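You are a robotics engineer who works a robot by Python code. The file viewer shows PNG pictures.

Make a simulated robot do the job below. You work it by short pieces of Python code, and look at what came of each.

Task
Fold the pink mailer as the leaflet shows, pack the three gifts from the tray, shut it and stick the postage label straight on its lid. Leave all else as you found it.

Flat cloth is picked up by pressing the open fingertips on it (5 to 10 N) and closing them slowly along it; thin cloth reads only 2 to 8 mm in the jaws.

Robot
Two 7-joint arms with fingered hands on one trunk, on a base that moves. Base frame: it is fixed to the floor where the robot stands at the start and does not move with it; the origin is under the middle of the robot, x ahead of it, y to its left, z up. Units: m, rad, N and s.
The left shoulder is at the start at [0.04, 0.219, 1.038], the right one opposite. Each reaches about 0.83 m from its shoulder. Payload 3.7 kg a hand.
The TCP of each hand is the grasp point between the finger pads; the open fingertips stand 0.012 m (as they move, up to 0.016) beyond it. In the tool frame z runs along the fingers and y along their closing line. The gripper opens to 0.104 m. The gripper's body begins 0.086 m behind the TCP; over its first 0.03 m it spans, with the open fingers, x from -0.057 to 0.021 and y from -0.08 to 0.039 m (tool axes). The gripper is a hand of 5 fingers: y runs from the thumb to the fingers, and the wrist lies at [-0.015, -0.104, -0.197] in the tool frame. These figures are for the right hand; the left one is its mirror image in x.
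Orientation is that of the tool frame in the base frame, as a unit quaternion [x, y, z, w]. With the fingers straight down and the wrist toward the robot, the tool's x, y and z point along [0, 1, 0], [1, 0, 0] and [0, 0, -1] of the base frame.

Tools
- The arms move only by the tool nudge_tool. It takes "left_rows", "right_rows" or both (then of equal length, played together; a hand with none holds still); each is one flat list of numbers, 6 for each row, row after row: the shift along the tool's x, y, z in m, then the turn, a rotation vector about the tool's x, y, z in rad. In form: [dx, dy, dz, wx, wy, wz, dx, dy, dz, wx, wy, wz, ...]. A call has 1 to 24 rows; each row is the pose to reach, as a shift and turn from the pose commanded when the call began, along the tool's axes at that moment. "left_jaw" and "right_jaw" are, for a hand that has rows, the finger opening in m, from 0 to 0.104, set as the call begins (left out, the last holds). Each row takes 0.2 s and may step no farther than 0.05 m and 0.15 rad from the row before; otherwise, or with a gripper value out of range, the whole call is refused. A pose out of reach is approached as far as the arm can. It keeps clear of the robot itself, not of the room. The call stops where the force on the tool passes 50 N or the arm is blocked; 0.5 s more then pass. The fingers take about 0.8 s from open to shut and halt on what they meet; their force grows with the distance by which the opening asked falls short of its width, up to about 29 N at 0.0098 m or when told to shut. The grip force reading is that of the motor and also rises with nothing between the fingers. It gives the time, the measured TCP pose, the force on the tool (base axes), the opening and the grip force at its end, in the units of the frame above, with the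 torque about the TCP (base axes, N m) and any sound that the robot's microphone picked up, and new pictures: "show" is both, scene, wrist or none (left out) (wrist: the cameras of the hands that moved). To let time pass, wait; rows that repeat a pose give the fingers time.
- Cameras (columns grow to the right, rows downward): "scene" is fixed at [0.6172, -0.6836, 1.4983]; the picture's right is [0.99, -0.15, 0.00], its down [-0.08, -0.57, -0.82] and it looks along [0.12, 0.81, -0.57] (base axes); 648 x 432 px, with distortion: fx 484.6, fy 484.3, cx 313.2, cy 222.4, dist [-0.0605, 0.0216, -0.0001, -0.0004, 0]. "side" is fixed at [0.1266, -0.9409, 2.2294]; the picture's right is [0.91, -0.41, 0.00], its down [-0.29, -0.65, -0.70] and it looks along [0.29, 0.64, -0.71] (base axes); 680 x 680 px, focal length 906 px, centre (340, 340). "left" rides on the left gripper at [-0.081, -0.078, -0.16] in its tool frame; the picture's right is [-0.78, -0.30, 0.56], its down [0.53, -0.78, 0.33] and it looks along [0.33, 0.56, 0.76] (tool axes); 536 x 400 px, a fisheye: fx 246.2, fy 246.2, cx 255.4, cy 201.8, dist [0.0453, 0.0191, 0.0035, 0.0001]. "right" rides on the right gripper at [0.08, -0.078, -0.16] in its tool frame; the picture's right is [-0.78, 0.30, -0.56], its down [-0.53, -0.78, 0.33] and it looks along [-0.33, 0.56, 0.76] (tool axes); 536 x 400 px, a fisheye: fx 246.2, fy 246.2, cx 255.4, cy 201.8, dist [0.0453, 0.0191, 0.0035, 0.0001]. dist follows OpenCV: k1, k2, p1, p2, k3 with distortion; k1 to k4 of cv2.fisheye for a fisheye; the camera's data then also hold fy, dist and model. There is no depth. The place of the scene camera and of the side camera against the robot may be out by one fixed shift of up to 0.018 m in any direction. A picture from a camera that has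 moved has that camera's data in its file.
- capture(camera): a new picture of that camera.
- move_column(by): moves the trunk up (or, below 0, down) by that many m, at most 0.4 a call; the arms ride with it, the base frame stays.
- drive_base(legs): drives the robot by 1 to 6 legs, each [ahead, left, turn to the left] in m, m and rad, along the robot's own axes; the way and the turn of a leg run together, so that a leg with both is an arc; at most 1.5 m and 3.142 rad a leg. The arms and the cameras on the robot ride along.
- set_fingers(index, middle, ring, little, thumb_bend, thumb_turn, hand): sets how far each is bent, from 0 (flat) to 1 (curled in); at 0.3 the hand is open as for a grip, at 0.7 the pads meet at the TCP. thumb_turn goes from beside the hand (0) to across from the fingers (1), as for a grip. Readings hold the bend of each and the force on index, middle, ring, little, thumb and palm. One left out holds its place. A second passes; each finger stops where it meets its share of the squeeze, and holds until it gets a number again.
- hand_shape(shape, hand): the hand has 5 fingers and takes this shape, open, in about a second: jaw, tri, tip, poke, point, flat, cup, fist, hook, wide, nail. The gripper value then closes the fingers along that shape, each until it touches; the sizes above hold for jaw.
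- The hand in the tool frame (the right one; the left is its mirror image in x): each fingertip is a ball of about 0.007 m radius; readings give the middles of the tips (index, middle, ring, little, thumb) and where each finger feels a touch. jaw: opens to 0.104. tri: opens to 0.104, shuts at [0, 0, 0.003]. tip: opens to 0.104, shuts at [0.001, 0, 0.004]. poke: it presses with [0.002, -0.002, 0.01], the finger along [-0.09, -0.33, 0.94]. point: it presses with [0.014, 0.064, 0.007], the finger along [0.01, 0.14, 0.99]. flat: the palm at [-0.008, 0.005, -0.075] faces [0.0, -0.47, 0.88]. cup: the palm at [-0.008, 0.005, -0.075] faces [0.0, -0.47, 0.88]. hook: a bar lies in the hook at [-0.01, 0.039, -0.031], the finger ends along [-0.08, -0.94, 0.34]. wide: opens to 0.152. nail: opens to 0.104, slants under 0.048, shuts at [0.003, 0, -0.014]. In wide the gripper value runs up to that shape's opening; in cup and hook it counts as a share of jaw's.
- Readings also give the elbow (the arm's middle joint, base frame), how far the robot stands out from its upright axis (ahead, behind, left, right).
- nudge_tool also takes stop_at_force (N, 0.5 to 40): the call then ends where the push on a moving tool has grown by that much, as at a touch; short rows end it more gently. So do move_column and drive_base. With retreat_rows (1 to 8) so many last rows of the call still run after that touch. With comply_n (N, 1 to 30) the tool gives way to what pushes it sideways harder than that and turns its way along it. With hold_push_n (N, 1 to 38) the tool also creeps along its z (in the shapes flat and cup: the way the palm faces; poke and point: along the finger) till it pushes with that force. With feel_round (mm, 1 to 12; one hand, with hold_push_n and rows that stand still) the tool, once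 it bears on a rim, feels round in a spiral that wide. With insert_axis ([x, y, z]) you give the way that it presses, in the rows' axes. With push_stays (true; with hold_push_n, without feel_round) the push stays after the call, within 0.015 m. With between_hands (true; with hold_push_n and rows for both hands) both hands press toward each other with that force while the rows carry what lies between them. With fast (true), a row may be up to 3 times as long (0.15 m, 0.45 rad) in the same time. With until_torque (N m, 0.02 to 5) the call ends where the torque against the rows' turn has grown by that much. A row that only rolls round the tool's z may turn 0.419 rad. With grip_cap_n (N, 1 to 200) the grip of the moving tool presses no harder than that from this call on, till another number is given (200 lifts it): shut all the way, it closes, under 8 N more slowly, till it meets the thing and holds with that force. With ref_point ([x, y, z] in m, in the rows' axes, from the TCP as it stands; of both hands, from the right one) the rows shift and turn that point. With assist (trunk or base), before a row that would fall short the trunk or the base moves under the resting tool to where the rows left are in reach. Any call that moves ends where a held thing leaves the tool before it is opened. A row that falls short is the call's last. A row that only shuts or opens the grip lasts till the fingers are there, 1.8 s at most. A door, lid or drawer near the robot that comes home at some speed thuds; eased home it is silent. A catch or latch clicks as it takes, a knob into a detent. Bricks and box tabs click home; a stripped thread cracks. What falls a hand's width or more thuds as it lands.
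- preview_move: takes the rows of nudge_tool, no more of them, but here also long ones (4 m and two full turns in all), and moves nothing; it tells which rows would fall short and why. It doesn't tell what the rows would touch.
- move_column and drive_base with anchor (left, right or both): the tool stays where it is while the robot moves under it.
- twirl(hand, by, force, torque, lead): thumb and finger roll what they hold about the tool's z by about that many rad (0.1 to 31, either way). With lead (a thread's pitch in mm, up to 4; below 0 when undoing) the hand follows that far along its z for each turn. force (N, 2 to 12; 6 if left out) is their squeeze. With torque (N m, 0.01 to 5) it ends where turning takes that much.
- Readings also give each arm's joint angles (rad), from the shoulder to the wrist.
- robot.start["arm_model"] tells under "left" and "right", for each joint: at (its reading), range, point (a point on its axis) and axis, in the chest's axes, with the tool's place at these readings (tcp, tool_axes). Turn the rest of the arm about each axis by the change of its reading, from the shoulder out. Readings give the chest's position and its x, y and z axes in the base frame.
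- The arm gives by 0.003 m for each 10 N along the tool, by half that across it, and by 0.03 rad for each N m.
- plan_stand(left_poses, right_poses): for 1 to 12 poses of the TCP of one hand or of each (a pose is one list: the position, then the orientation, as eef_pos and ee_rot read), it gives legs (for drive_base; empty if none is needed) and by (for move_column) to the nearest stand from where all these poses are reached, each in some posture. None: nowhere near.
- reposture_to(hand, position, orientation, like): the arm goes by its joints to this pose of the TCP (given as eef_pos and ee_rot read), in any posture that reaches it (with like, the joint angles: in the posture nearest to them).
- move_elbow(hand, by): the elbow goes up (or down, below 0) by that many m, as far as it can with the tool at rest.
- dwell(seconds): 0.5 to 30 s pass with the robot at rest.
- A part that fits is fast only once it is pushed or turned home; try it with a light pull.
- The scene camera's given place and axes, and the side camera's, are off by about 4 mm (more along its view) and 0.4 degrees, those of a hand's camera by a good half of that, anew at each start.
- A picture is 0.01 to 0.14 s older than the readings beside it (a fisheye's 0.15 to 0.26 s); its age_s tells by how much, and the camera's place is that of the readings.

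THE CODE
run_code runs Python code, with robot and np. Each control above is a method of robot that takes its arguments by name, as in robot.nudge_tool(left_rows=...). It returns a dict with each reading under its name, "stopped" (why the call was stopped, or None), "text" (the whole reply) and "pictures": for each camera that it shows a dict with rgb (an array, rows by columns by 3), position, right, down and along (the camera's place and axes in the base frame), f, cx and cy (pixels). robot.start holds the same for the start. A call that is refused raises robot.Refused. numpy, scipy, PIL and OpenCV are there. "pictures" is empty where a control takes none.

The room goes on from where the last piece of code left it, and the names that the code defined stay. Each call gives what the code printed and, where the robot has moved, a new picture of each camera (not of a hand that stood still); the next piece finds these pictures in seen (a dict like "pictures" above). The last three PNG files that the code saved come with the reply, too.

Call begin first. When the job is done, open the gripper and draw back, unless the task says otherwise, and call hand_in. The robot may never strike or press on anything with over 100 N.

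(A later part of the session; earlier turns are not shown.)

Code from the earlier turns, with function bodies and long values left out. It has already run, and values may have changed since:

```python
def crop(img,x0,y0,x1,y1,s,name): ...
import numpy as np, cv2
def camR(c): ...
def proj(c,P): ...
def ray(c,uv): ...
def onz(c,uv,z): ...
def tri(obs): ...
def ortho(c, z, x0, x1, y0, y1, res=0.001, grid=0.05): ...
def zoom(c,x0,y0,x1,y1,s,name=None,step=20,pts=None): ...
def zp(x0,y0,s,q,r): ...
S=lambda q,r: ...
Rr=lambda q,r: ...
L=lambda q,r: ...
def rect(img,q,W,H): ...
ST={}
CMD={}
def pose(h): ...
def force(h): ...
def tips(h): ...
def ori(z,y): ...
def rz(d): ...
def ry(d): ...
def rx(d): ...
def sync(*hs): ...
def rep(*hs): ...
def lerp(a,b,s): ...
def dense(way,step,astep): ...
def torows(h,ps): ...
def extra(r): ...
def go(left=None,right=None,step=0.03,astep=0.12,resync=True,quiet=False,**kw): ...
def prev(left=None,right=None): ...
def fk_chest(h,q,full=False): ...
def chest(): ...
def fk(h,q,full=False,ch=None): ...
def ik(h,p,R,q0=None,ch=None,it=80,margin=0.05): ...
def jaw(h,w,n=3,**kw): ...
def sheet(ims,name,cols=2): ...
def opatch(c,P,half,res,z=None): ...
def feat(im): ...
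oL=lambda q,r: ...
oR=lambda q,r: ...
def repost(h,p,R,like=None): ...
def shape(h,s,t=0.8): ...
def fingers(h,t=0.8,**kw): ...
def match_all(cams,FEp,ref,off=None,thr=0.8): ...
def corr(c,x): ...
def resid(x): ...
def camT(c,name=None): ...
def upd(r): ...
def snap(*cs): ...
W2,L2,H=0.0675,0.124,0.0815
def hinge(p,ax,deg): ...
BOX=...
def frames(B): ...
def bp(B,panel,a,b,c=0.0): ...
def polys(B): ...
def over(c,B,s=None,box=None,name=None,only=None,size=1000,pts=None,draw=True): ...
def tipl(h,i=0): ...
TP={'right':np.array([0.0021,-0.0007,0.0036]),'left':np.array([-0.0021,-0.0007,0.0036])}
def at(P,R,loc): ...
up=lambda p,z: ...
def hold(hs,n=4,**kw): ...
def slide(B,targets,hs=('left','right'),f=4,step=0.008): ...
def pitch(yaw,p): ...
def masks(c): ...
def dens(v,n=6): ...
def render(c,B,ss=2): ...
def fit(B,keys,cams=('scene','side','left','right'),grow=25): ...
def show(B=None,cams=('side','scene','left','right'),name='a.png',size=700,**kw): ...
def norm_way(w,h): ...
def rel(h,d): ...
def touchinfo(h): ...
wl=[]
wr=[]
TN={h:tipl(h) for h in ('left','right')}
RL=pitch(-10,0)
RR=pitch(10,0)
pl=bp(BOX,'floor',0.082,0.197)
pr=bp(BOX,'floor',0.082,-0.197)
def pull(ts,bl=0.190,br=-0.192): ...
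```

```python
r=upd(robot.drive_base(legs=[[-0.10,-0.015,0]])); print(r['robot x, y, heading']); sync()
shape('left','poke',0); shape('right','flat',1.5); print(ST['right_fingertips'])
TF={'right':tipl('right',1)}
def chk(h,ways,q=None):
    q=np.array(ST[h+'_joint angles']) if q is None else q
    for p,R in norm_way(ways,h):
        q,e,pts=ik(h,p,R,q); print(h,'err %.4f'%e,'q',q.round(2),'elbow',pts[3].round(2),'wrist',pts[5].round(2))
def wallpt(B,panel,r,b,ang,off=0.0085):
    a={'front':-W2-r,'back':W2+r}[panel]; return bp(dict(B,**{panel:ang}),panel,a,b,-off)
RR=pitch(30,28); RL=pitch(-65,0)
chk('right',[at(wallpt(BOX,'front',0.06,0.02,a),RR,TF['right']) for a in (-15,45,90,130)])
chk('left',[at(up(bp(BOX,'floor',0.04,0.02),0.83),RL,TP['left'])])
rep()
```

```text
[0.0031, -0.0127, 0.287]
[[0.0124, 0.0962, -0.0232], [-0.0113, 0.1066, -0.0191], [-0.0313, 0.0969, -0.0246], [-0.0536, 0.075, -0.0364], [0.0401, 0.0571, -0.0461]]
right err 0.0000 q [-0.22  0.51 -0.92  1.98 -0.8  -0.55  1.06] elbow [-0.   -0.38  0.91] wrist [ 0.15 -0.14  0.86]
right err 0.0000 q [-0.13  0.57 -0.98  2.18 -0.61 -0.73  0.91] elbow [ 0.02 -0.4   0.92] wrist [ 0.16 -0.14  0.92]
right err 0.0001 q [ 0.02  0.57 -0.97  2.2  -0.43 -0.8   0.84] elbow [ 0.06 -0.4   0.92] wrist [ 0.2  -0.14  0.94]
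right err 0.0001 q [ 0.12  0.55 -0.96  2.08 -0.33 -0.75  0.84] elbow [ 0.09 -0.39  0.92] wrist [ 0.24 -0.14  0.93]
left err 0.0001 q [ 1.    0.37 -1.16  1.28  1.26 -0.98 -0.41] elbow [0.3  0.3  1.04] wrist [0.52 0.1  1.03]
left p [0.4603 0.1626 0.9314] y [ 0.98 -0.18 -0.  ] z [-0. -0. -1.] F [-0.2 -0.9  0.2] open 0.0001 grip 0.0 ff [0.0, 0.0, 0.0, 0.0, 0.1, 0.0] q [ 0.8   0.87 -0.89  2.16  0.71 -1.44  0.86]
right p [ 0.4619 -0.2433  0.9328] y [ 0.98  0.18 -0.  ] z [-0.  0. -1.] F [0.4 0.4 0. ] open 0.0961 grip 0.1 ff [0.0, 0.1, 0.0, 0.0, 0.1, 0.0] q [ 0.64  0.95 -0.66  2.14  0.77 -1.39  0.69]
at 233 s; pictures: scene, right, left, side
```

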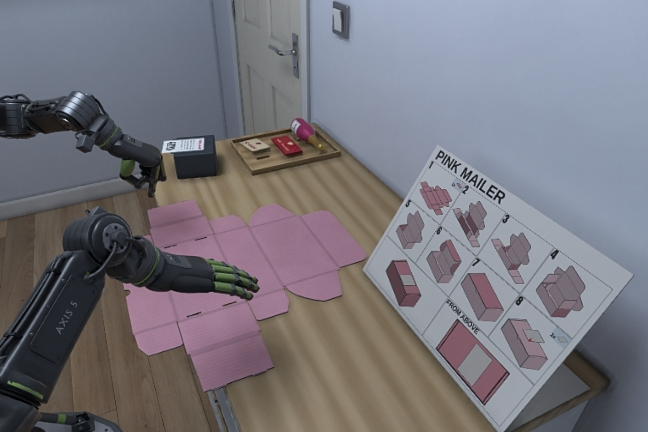

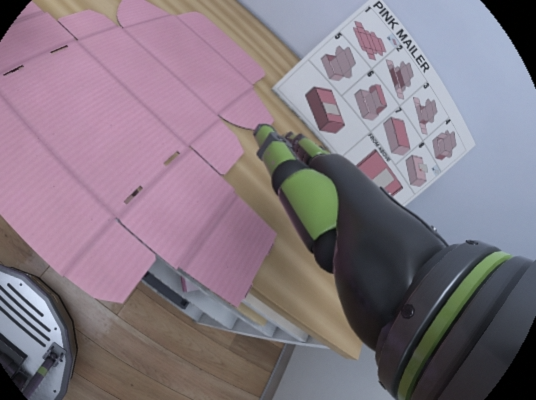

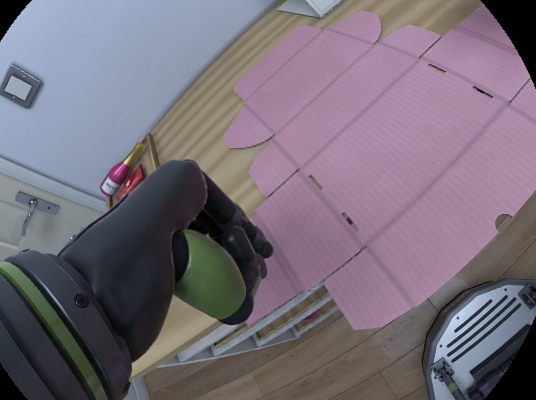

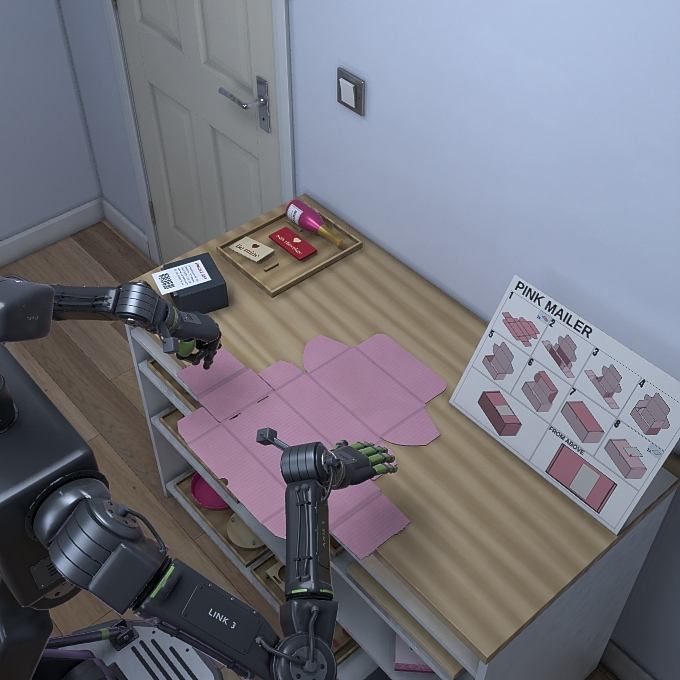

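```python
RR=pitch(33,28); TF['right']=np.array([-0.02,0.104,-0.021])
p0=wallpt(BOX,'front',0.06,-0.01,-18)
w=[at([0.42,-0.12,0.95],RR,TF['right']),at([0.33,-0.06,0.90],RR,TF['right']),at([0.33,-0.06,0.795],RR,TF['right']),at(p0,RR,TF['right'])]
prev(right=w);
```

```text
every row is in reach
right fingertips at the last pose, as now bent (base frame): [[0.35, 0.095, 0.793], [0.374, 0.088, 0.793], [0.384, 0.067, 0.793], [0.384, 0.034, 0.794], [0.299, 0.079, 0.795]]
at 233 s; pictures: scene, side
```

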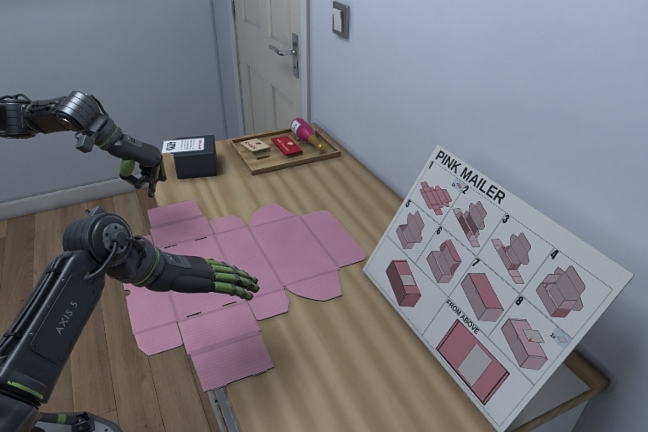

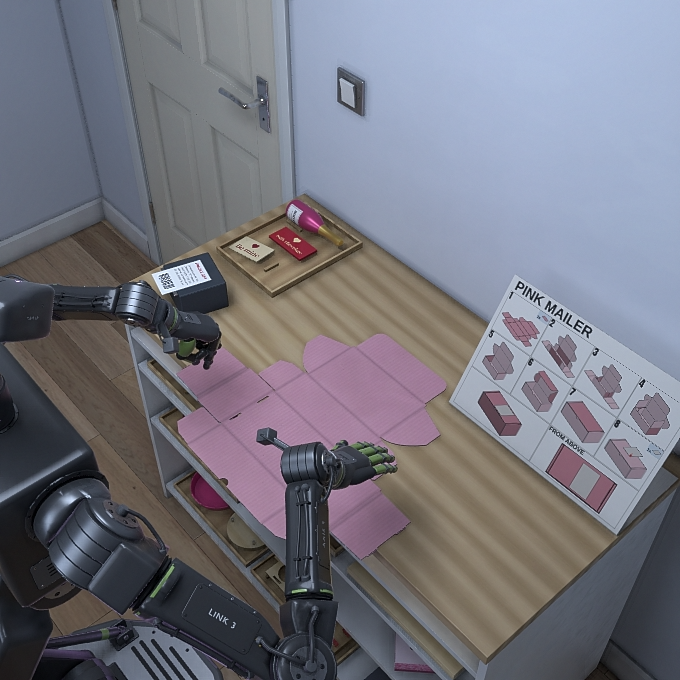

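```python
go(right=w,quiet=True); rep('right')
def press(h,P,R,f=10,z0=0.90,loc=None):
    loc=TP[h] if loc is None else loc
    go(**{h:[at(up(P,z0),R,loc),at(up(P,0.836),R,loc)]},quiet=True)
    hold(h,10,hold_push_n=f,push_stays=True); touchinfo(h); sync(h)
press('left',bp(BOX,'floor',0.035,0.0),RL)
def arc(h,fn,angs,R,loc,step=0.008,**kw):
    go(**{h:[at(fn(a),R(a) if callable(R) else R,loc) for a in angs]},step=step,quiet=True,resync=False,**kw); print(angs[-1],end=' '); touchinfo(h)
fn=lambda a:wallpt(BOX,'front',0.06,-0.01,a)
for angs in ([-10,0,5],[10,15],[20,30],[40,50]): arc('right',fn,angs,RR,TF['right'])
touchinfo('left'); BOX['front']=50; snap(); show(cams=('side','scene','left','right'))
```

```text
right p [ 0.3077 -0.057   0.7265] y [0.74 0.48 0.47] z [ 0.39  0.26 -0.88] F [ 0.3  1.  -1. ] open 0.0961 grip 0.0 ff [0.1, 0.0, 0.0, 0.0, 0.0, 0.0] q [-0.3   0.55 -0.77  1.98 -0.64 -0.38  0.89]
left F [-0.6 -2.2  9.9] ff [10.4, 0.1, 0.1, 0.0, 0.1, 0.1] tip [ 0.5433 -0.0211  0.8308] touch ['left_touch: [[-0.005, 0.0041, 0.0112], -, -, -, -]']
5 right F [ 0.2  0.1 -2.1] ff [0.0, 0.6, 1.2, 0.1, 0.0, 0.0] tip [ 0.357  -0.0078  0.8139] touch ['right_touch: [-, [-0.0115, 0.0932, -0.0431], [-0.0328, 0.0809, -0.0498], -, -]']
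15 right F [ 0.5  0.  -2.2] ff [0.1, 0.0, 2.0, 0.0, 0.0, 0.1] tip [ 0.3554 -0.0094  0.8245] touch ['right_touch: [-, -, [-0.033, 0.0804, -0.0482], -, -]']
30 right F [-1.6 -0.5 -1.5] ff [0.1, 0.1, 3.1, 0.0, 0.0, 0.0] tip [ 0.3614 -0.0092  0.8416] touch ['right_touch: [-, -, [-0.0329, 0.0882, -0.0465], -, -]']
50 right F [-2.4 -0.3 -3.1] ff [0.0, 0.6, 3.4, 0.0, 0.0, 0.0] tip [ 0.3734 -0.0087  0.8582] touch ['right_touch: [-, [-0.0141, 0.1101, -0.0255], [-0.0365, 0.0997, -0.0289], -, -]']
left F [ 0.2  0.6 14.2] ff [13.2, 0.0, 0.1, 0.0, 0.0, 0.0] tip [ 0.5462 -0.0209  0.8365] touch ['left_touch: [[-0.0047, 0.0026, 0.0115], -, -, -, -]']
at 247 s; pictures: scene, right, left, side, a.png
```

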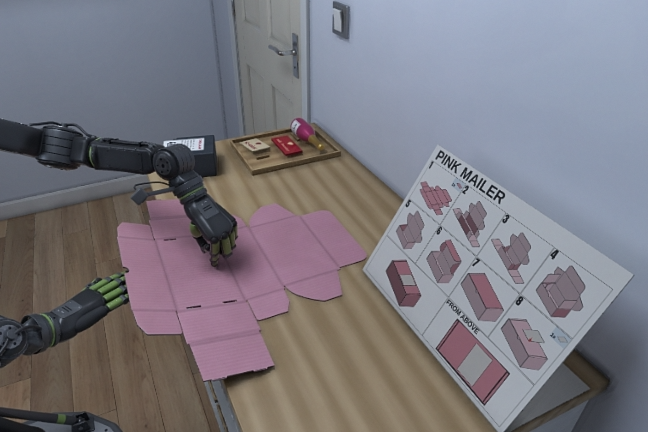

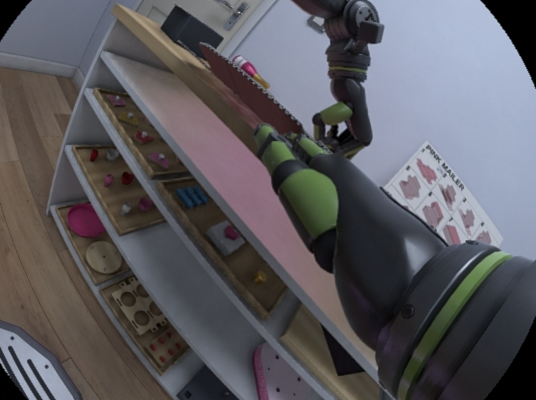

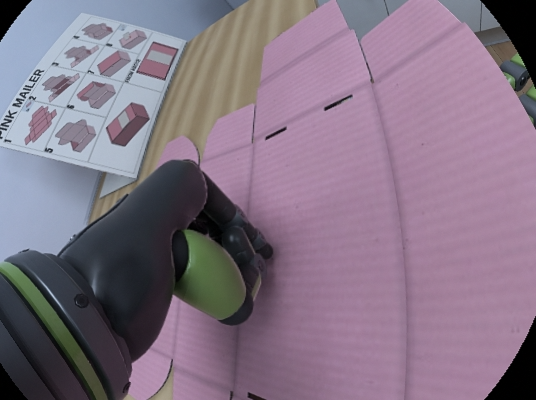

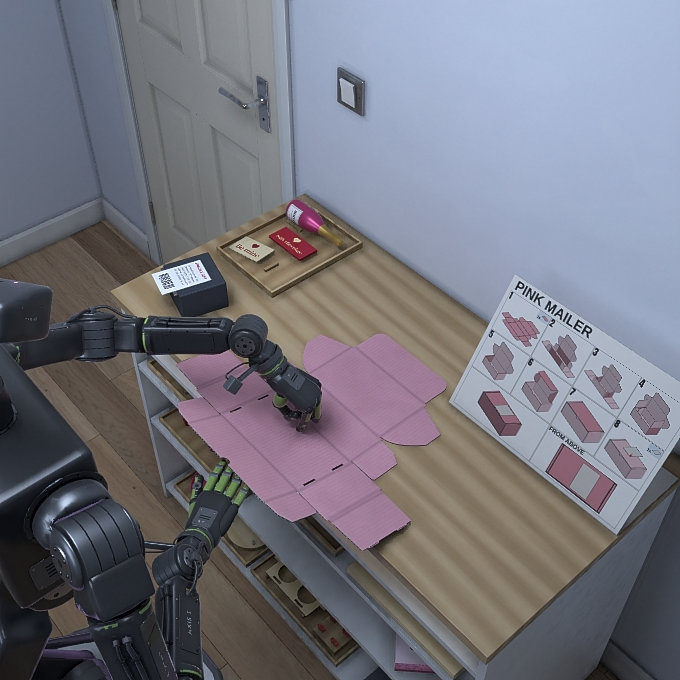

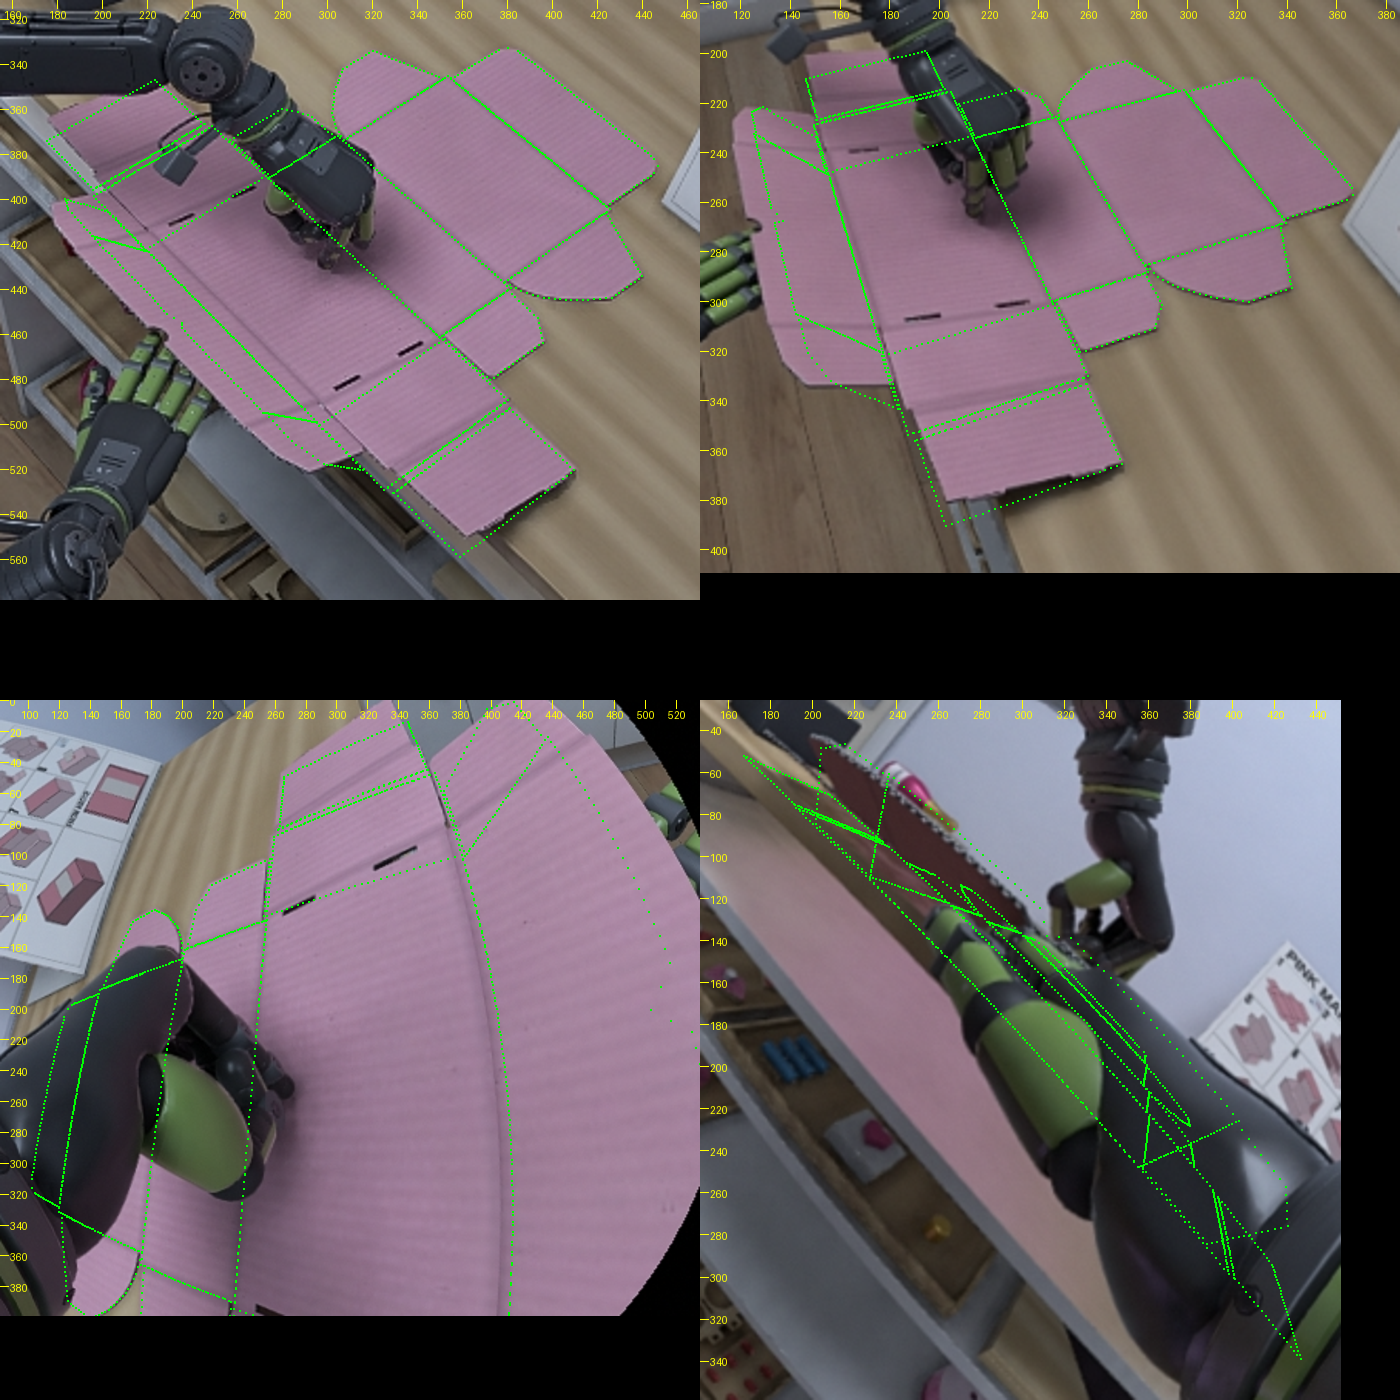

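```python
arc('right',fn,[30,10,-5],RR,TF['right']); snap(); BOX['front']=10; fit(BOX,['x','y','yaw','front'])
go(left=rel('left',[0,0,0.02]),quiet=True)
press('left',bp(BOX,'floor',-0.014,0.0),pitch(-75,0),f=14,z0=0.85)
for angs in ([10,20],[30],[40,50],[60,70]): arc('right',fn,angs,RR,TF['right'])
touchinfo('left'); BOX['front']=65; snap(); fit(BOX,['x','y','yaw','front']); show(cams=('side','scene','left','right'))
```

```text
-5 right F [-1.1 -1.  -0.5] ff [0.0, 0.1, 0.2, 0.1, 0.1, 0.1] tip [ 0.3561 -0.007   0.8061] touch []
{'x': 0.5083, 'y': -0.0221, 'yaw': -0.0307, 'front': 3.387} 6781 -> 5334
left F [ 1.6 -2.9 14.5] ff [14.8, 0.0, 0.0, 0.0, 0.0, 0.0] tip [ 0.4938 -0.0224  0.8304] touch ['left_touch: [[-0.0053, 0.0028, 0.0112], -, -, -, -]']
20 right F [ 0.1  0.3 -3.5] ff [0.1, 3.0, 0.0, 0.9, 0.1, 0.1] tip [ 0.3579 -0.0108  0.8293] touch ['right_touch: [-, [-0.0111, 0.0982, -0.0362], -, [-0.0548, 0.0693, -0.052], -]']
30 right F [ 0.1  0.2 -4.6] ff [0.1, 3.8, 0.0, 0.6, 0.1, 0.0] tip [ 0.3618 -0.0105  0.8391] touch ['right_touch: [-, [-0.0122, 0.0992, -0.036], -, [-0.0591, 0.0774, -0.0437], -]']
50 right F [-2.6  0.4 -4.7] ff [0.0, 4.1, 1.6, 0.0, 0.0, 0.0] tip [ 0.3713 -0.0099  0.8561] touch ['right_touch: [-, [-0.0156, 0.113, -0.0183], [-0.037, 0.1011, -0.0194], -, -]']
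70 right F [-3.  -0.  -2.7] ff [0.1, 0.5, 3.6, 0.0, 0.0, 0.1] tip [ 0.3881 -0.009   0.8721] touch ['right_touch: [-, [-0.016, 0.1193, -0.0272], [-0.0364, 0.1069, -0.0276], -, -]']
left F [-0.5 -0.9 14.7] ff [14.2, 0.2, 0.0, 0.0, 0.0, 0.1] tip [ 0.4938 -0.0214  0.8307] touch ['left_touch: [[-0.0053, 0.0041, 0.0112], -, -, -, -]']
{'x': 0.51, 'y': -0.0206, 'yaw': -0.1851, 'front': 71.2045} 14781 -> 8537
at 259 s; pictures: scene, right, left, side, a.png
```

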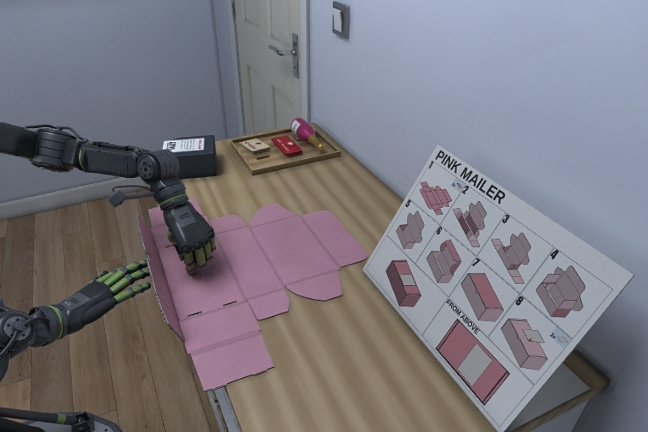

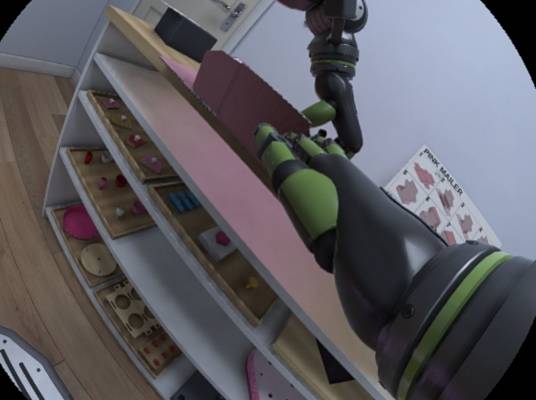

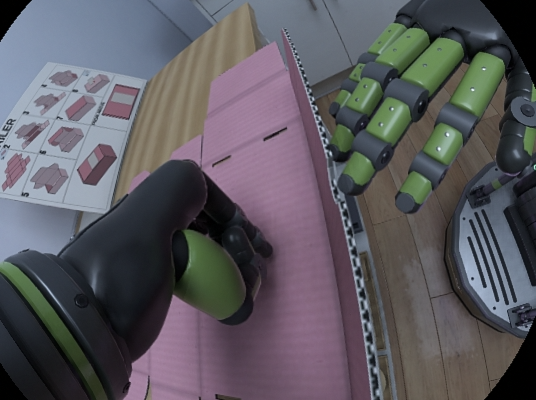

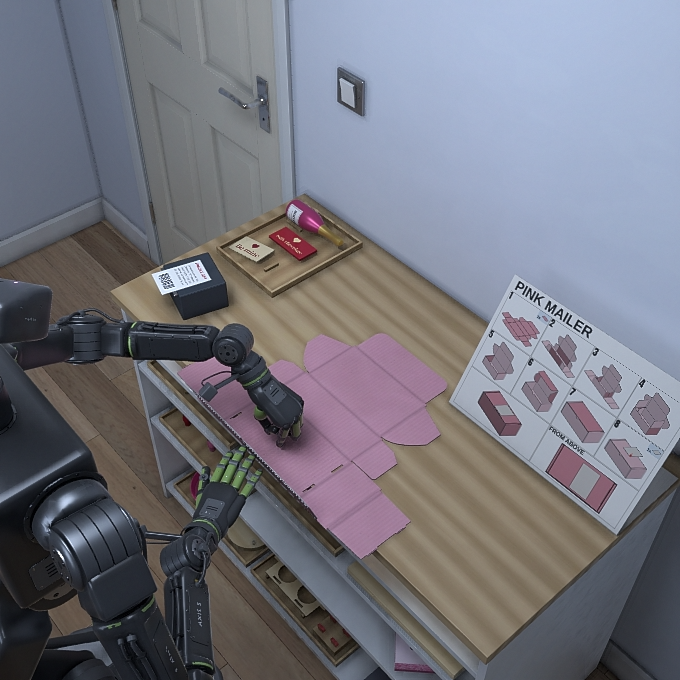

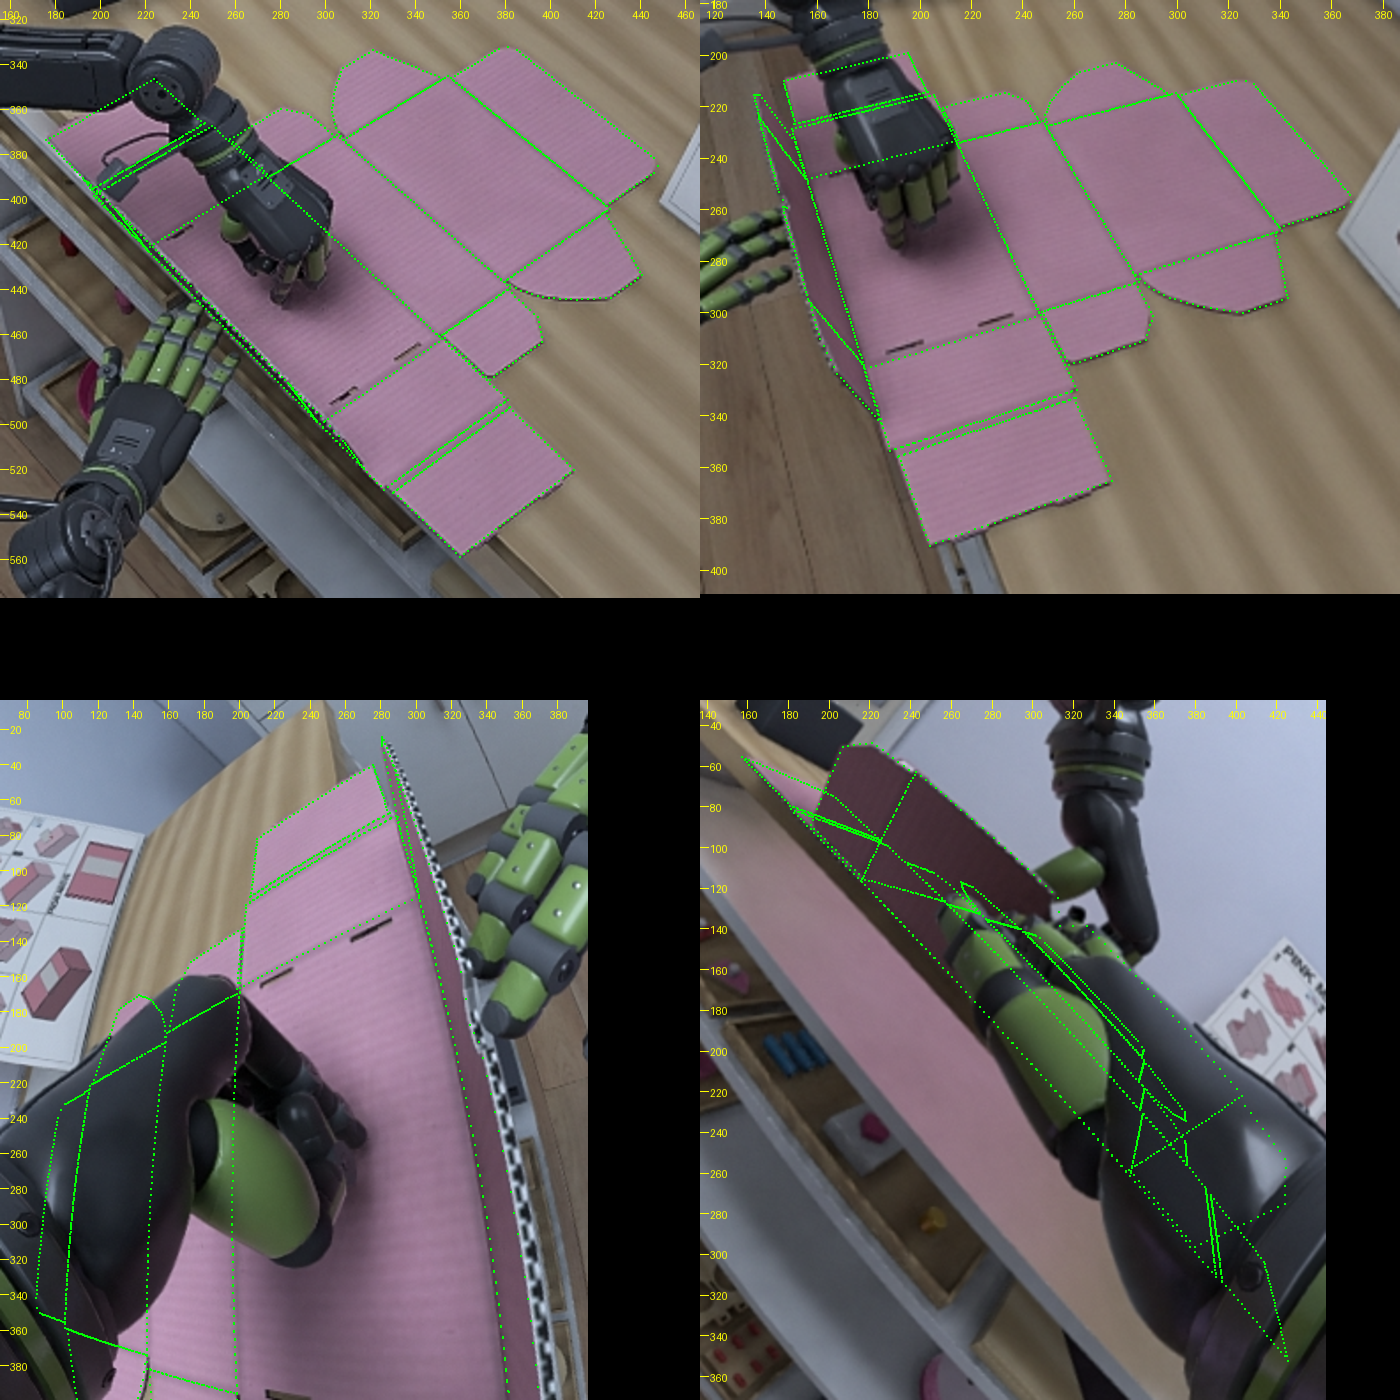

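```python
for angs in ([80],[90,95]): arc('right',fn,angs,RR,TF['right'])
BOX['front']=95; snap(); fit(BOX,['front'])
for angs in ([85],[75],[65],[55],[40]): arc('right',fn,angs,RR,TF['right'])
BOX['front']=60; snap(); fit(BOX,['front']); upd(robot.dwell(seconds=5)); snap(); fit(BOX,['x','y','yaw','front']); show(cams=('scene','left'))
```

```text
80 right F [-2.8 -0.5 -1.4] ff [0.0, 0.1, 4.0, 0.0, 0.0, 0.0] tip [ 0.3999 -0.0092  0.8784] touch ['right_touch: [-, -, [-0.038, 0.1051, -0.0247], -, -]']
95 right F [-2.9 -0.7 -0.1] ff [0.0, 0.0, 3.1, 0.0, 0.0, 0.0] tip [ 0.4159 -0.0075  0.8821] touch ['right_touch: [-, -, [-0.0367, 0.1071, -0.0275], -, -]']
{'front': 95.1562} 10517 -> 10513
85 right F [-1.9 -0.5  0.6] ff [0.0, 0.0, 1.9, 0.0, 0.0, 0.0] tip [ 0.4048 -0.0072  0.8782] touch ['right_touch: [-, -, [-0.0375, 0.1065, -0.0241], -, -]']
75 right F [-2.3 -0.  -2. ] ff [0.1, 0.0, 1.8, 0.1, 0.0, 0.0] tip [ 0.395  -0.008   0.8753] touch ['right_touch: [-, -, [-0.0361, 0.1038, -0.0222], -, -]']
65 right F [-0.7 -0.2  0.8] ff [0.1, 0.0, 0.6, 0.1, 0.0, 0.1] tip [ 0.3863 -0.0081  0.8695] touch ['right_touch: [-, -, [-0.0384, 0.1045, -0.0241], -, -]']
55 right F [ 0.6  0.5 -0.2] ff [0.0, 0.0, 0.0, 0.0, 0.0, 0.0] tip [ 0.3772 -0.0066  0.8639] touch []
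40 right F [-0.3 -0.3 -0.3] ff [0.0, 0.0, 0.1, 0.0, 0.0, 0.1] tip [ 0.3666 -0.0062  0.8522] touch []
{'front': 61.5039} 7182 -> 5981
{'x': 0.51, 'y': -0.0197, 'yaw': -0.2296, 'front': 62.1792} 6935 -> 6244
at 271 s; pictures: scene, right, left, side, a.png
```

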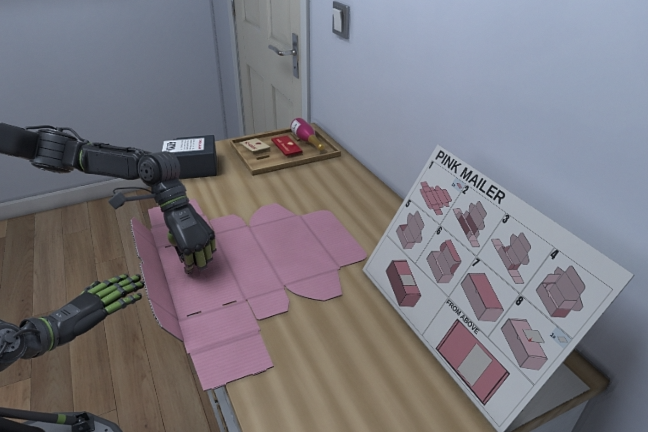

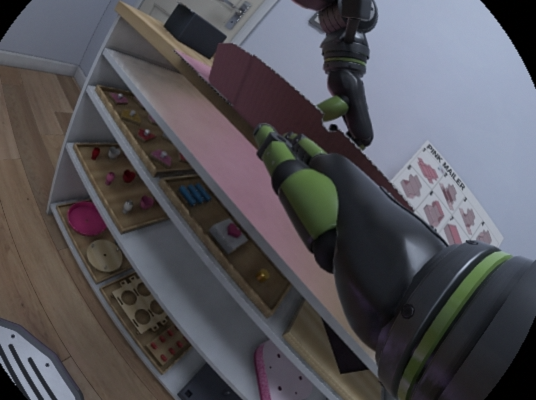

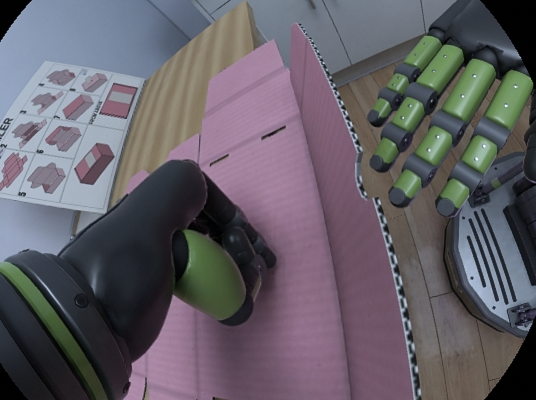

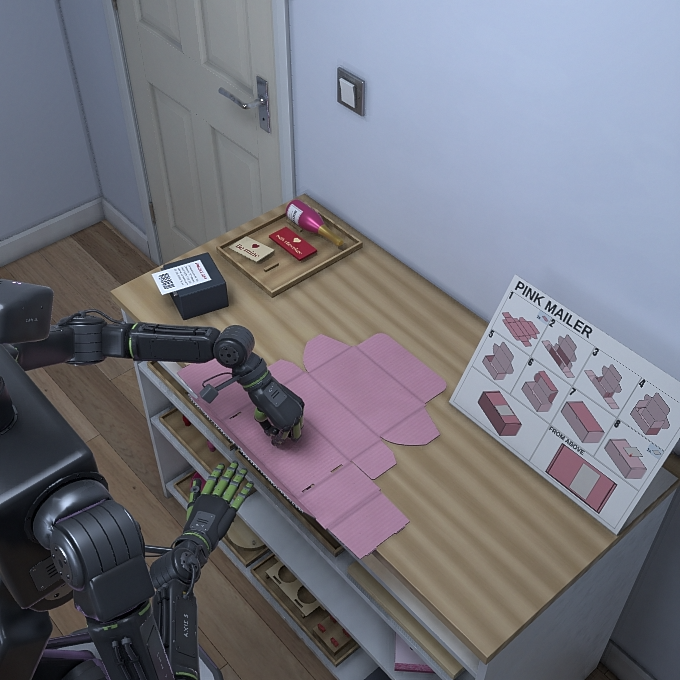

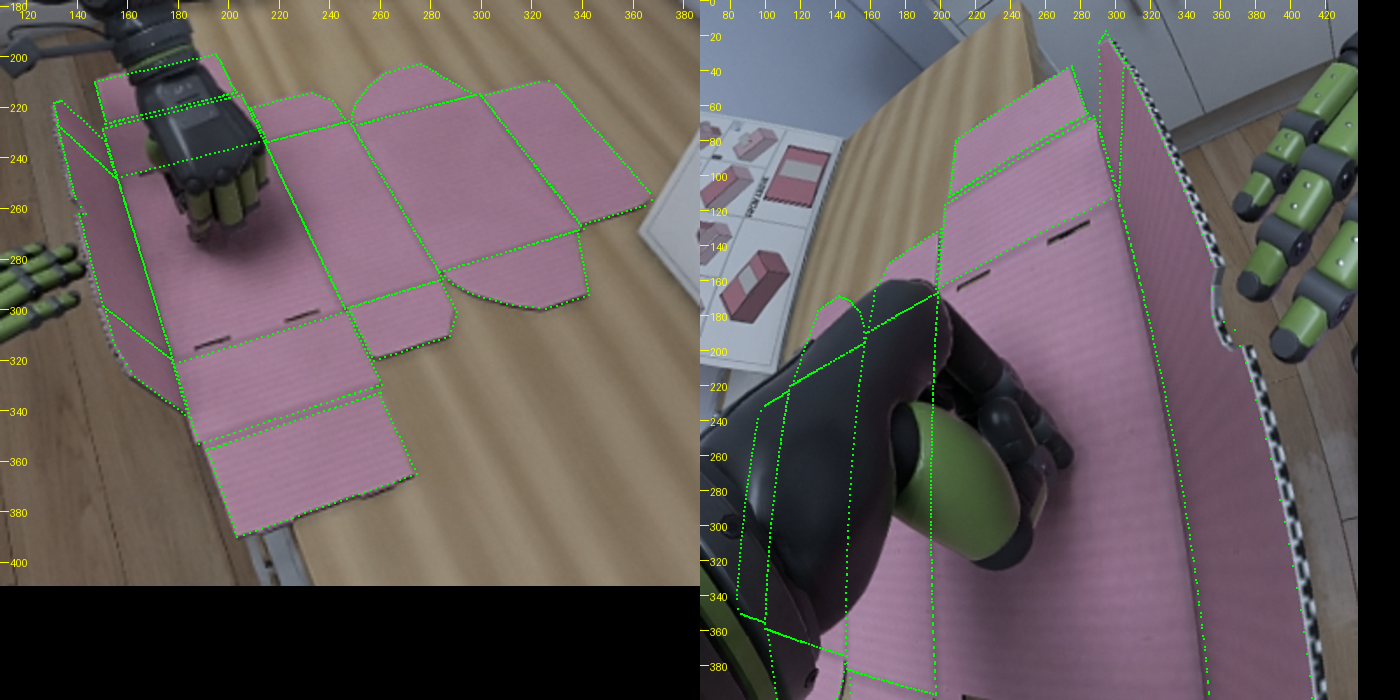

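```python
sync('right'); go(right=[rel('right',[-0.02,-0.03,0]),rel('right',[-0.02,-0.10,0.12])],quiet=True)
sync('left'); go(left=[rel('left',[0,0,0.14]),(CMD['left'][0]+[-0.05,0.1,0.16],pitch(-60,0))],quiet=True)
TI={'right':np.array([0.0124,0.096,-0.0235]),'left':np.array([-0.0124,0.096,-0.0235])}
c0,C0=chest(); print(c0)
for dx,dz in ((0.12,-0.05),(0.12,-0.12),(0.14,-0.12)):
    ch=(c0+[dx,0,dz],C0); q=np.array([0.8,0.7,-0.9,1.2,0.5,-1.0,0.0]); print(dx,dz)
    for a in (0,60,90,123):
        p,R=at(wallpt(BOX,'back',0.06,-0.10,a)+[0,0,0.017*(a==0)],pitch(100,20),TI['right']); q,e,pts=ik('right',p,R,q,ch); print(a,'%.4f'%e,q.round(2),pts[3].round(2),pts[5].round(2))
    q=np.array(ST['left_joint angles'])
    for p,R in [at(bp(BOX,'floor',-0.052,0,0.01),pitch(-75,0),TP['left']),at(bp(BOX,'floor',-0.02,0.10,0.01),pitch(-78,15),TI['left'])]:
        q,e,pts=ik('left',p,R,q,ch); print('L %.4f'%e,q.round(2),pts[3].round(2),pts[5].round(2))
```

```text
short right [ 0.0009  0.0217 -0.0389]
[ 0.0031 -0.0151  1.1949]
0.12 -0.05
0 0.0002 [ 1.03  0.4  -0.88  0.51  1.92 -1.58 -1.85] [ 0.42 -0.35  1.  ] [ 0.71 -0.36  0.92]
60 0.0002 [ 0.95  0.56 -0.85  0.9   1.95 -1.54 -1.63] [ 0.39 -0.39  0.99] [ 0.68 -0.36  0.96]
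90 0.0001 [ 0.87  0.67 -0.82  1.14  1.97 -1.49 -1.53] [ 0.37 -0.42  0.99] [ 0.66 -0.36  0.98]
123 0.0001 [ 0.77  0.76 -0.81  1.32  1.99 -1.42 -1.48] [ 0.34 -0.44  0.98] [ 0.62 -0.36  0.97]
L 0.0001 [ 0.79  0.57 -1.13  2.14  0.98 -1.22  0.03] [0.37 0.36 0.96] [0.45 0.09 1.03]
L 0.0001 [ 0.5   1.16 -0.96  1.92  1.91 -0.72 -1.14] [0.24 0.49 1.03] [0.47 0.32 0.95]
0.12 -0.12
0 0.0001 [ 1.05  0.51 -0.85  0.79  1.94 -1.6  -1.62] [ 0.41 -0.38  0.94] [ 0.71 -0.36  0.92]
60 0.0001 [ 1.01  0.62 -0.82  1.05  1.98 -1.58 -1.46] [ 0.4  -0.41  0.95] [ 0.68 -0.36  0.96]
90 0.0001 [ 0.95  0.71 -0.79  1.25  2.01 -1.54 -1.37] [ 0.37 -0.43  0.94] [ 0.66 -0.36  0.98]
123 0.0001 [ 0.86  0.8  -0.77  1.43  2.03 -1.47 -1.32] [ 0.35 -0.45  0.94] [ 0.62 -0.36  0.97]
L 0.0000 [ 0.94  0.54 -1.05  2.21  1.12 -1.35  0.13] [0.4  0.35 0.92] [0.45 0.09 1.03]
L 0.0000 [ 0.52  1.22 -0.8   2.05  1.89 -0.83 -0.96] [0.23 0.5  0.98] [0.47 0.32 0.95]
0.14 -0.12
0 0.0001 [ 0.98  0.59 -0.84  0.96  1.96 -1.56 -1.56] [ 0.42 -0.4   0.93] [ 0.71 -0.36  0.92]
60 0.0000 [ 0.96  0.69 -0.81  1.18  2.   -1.54 -1.41] [ 0.4  -0.43  0.94] [ 0.68 -0.36  0.96]
90 0.0001 [ 0.91  0.77 -0.79  1.37  2.03 -1.5  -1.33] [ 0.38 -0.45  0.94] [ 0.66 -0.36  0.98]
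123 0.0001 [ 0.82  0.86 -0.76  1.53  2.05 -1.43 -1.3 ] [ 0.35 -0.47  0.94] [ 0.62 -0.36  0.97]
L 0.0001 [ 0.93  0.55 -1.07  2.28  1.09 -1.36  0.19] [0.41 0.35 0.92] [0.45 0.09 1.03]
L 0.0001 [ 0.5   1.29 -0.83  2.12  1.91 -0.77 -0.97] [0.24 0.5  0.99] [0.47 0.32 0.95]
at 275 s; pictures: scene, right, left, side
```

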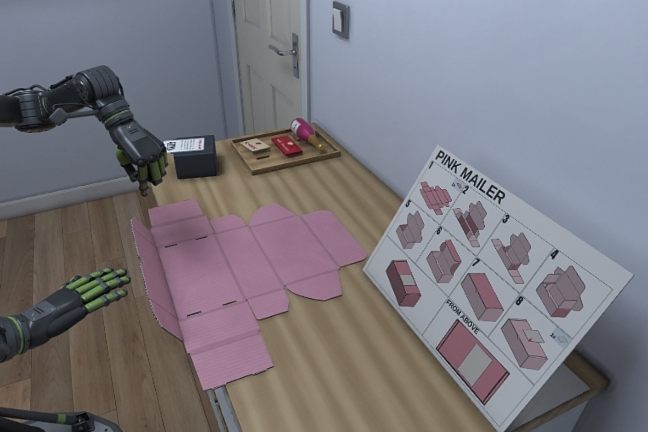

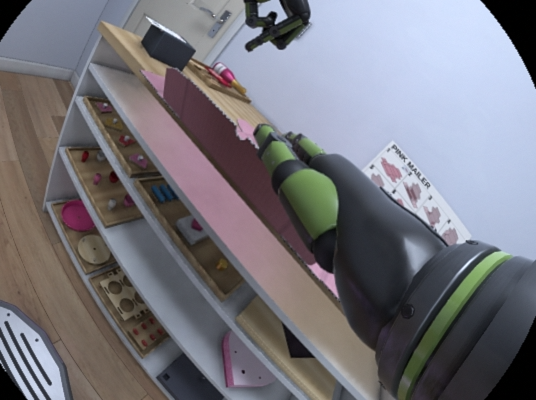

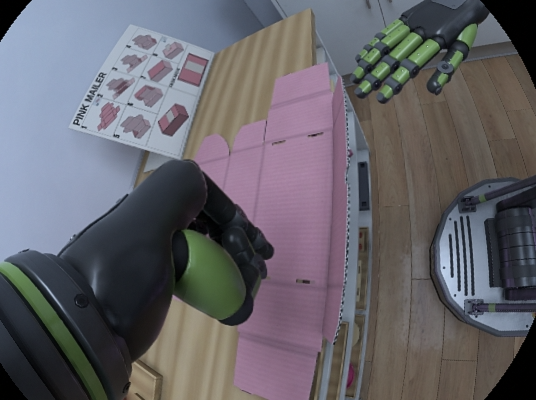

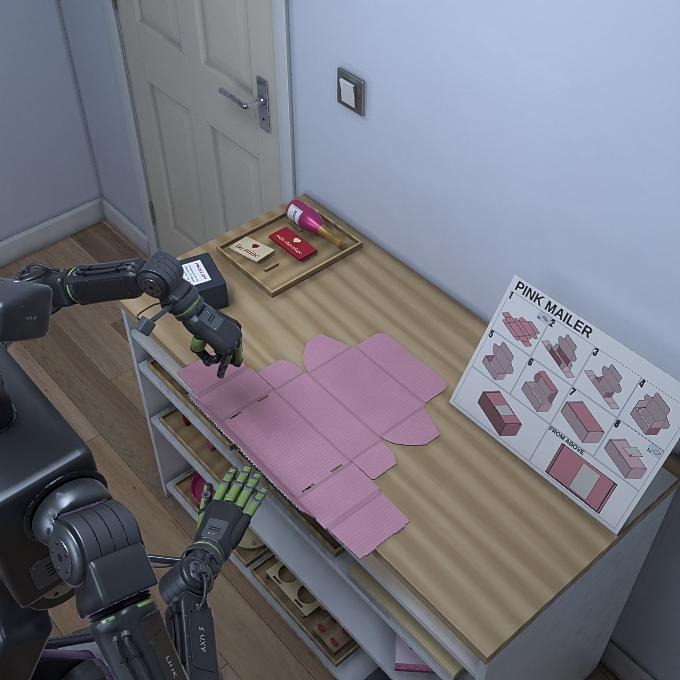

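```python
sync('right'); w=[([0.33,-0.24,0.93],pitch(35,10)),([0.36,-0.26,1.0],pitch(50,5))]; prev(right=w)
go(right=w,quiet=True); sync('left'); go(left=rel('left',[0,0.03,0.07]),quiet=True); rep()
r=upd(robot.drive_base(legs=[[0.135,-0.01,0]])); print(extra(r),r['robot x, y, heading']); r=upd(robot.move_column(by=-0.06)); sync(); rep(); print(chest()[0])
```

```text
right hand would fall short: row 1, 2 (row 1: joint 4 at its end (1 is at the shoulder); short by 0.126 m and 0.314 rad; another posture of the arm reaches the last pose; with assist the robot looks for a place from which the rows are in reach)
right fingertips at the last pose, as now bent (base frame): [[0.444, -0.06, 1.031], [0.469, -0.059, 1.027], [0.485, -0.077, 1.032], [0.496, -0.107, 1.041], [0.402, -0.086, 1.051]]
short right [-0.066   0.1214 -0.1343]
left p [0.446  0.1116 1.052 ] y [ 0.5  -0.87 -0.01] z [-0.    0.01 -1.  ] F [-0.1  0.  -0.3] open 0.0001 grip 0.0 ff [0.0, 0.1, 0.0, 0.0, 0.0, 0.0] q [ 1.13  0.78 -0.8   1.98  1.44 -1.46 -0.01]
right p [ 0.294  -0.1385  0.8657] y [0.74 0.48 0.47] z [ 0.39  0.25 -0.88] F [-0.1  0.4  0.3] open 0.0961 grip 0.0 ff [0.0, 0.0, 0.0, 0.2, 0.0, 0.0] q [-0.36  1.02 -0.62  2.51 -0.38 -0.6   0.95]
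stops so far: 2, the hardest at 54 N [0.1423, 0.0147, 0.292]
left p [0.5857 0.0998 0.9918] y [ 0.5  -0.87 -0.01] z [-0.    0.01 -1.  ] F [-1.   0.1 -0.3] open 0.0001 grip 0.1 ff [0.1, 0.0, 0.1, 0.0, 0.0, 0.1] q [ 1.13  0.78 -0.8   1.98  1.44 -1.46 -0.01]
right p [ 0.4337 -0.1481  0.8066] y [0.74 0.48 0.47] z [ 0.39  0.26 -0.88] F [-0.8 -0.5  1.6] open 0.0961 grip 0.0 ff [0.0, 0.0, 0.0, 0.0, 1.9, 0.1] q [-0.36  1.03 -0.62  2.51 -0.36 -0.6   0.95]
[ 0.1414 -0.0258  1.1341]
at 280 s; pictures: scene, right, left, side
```

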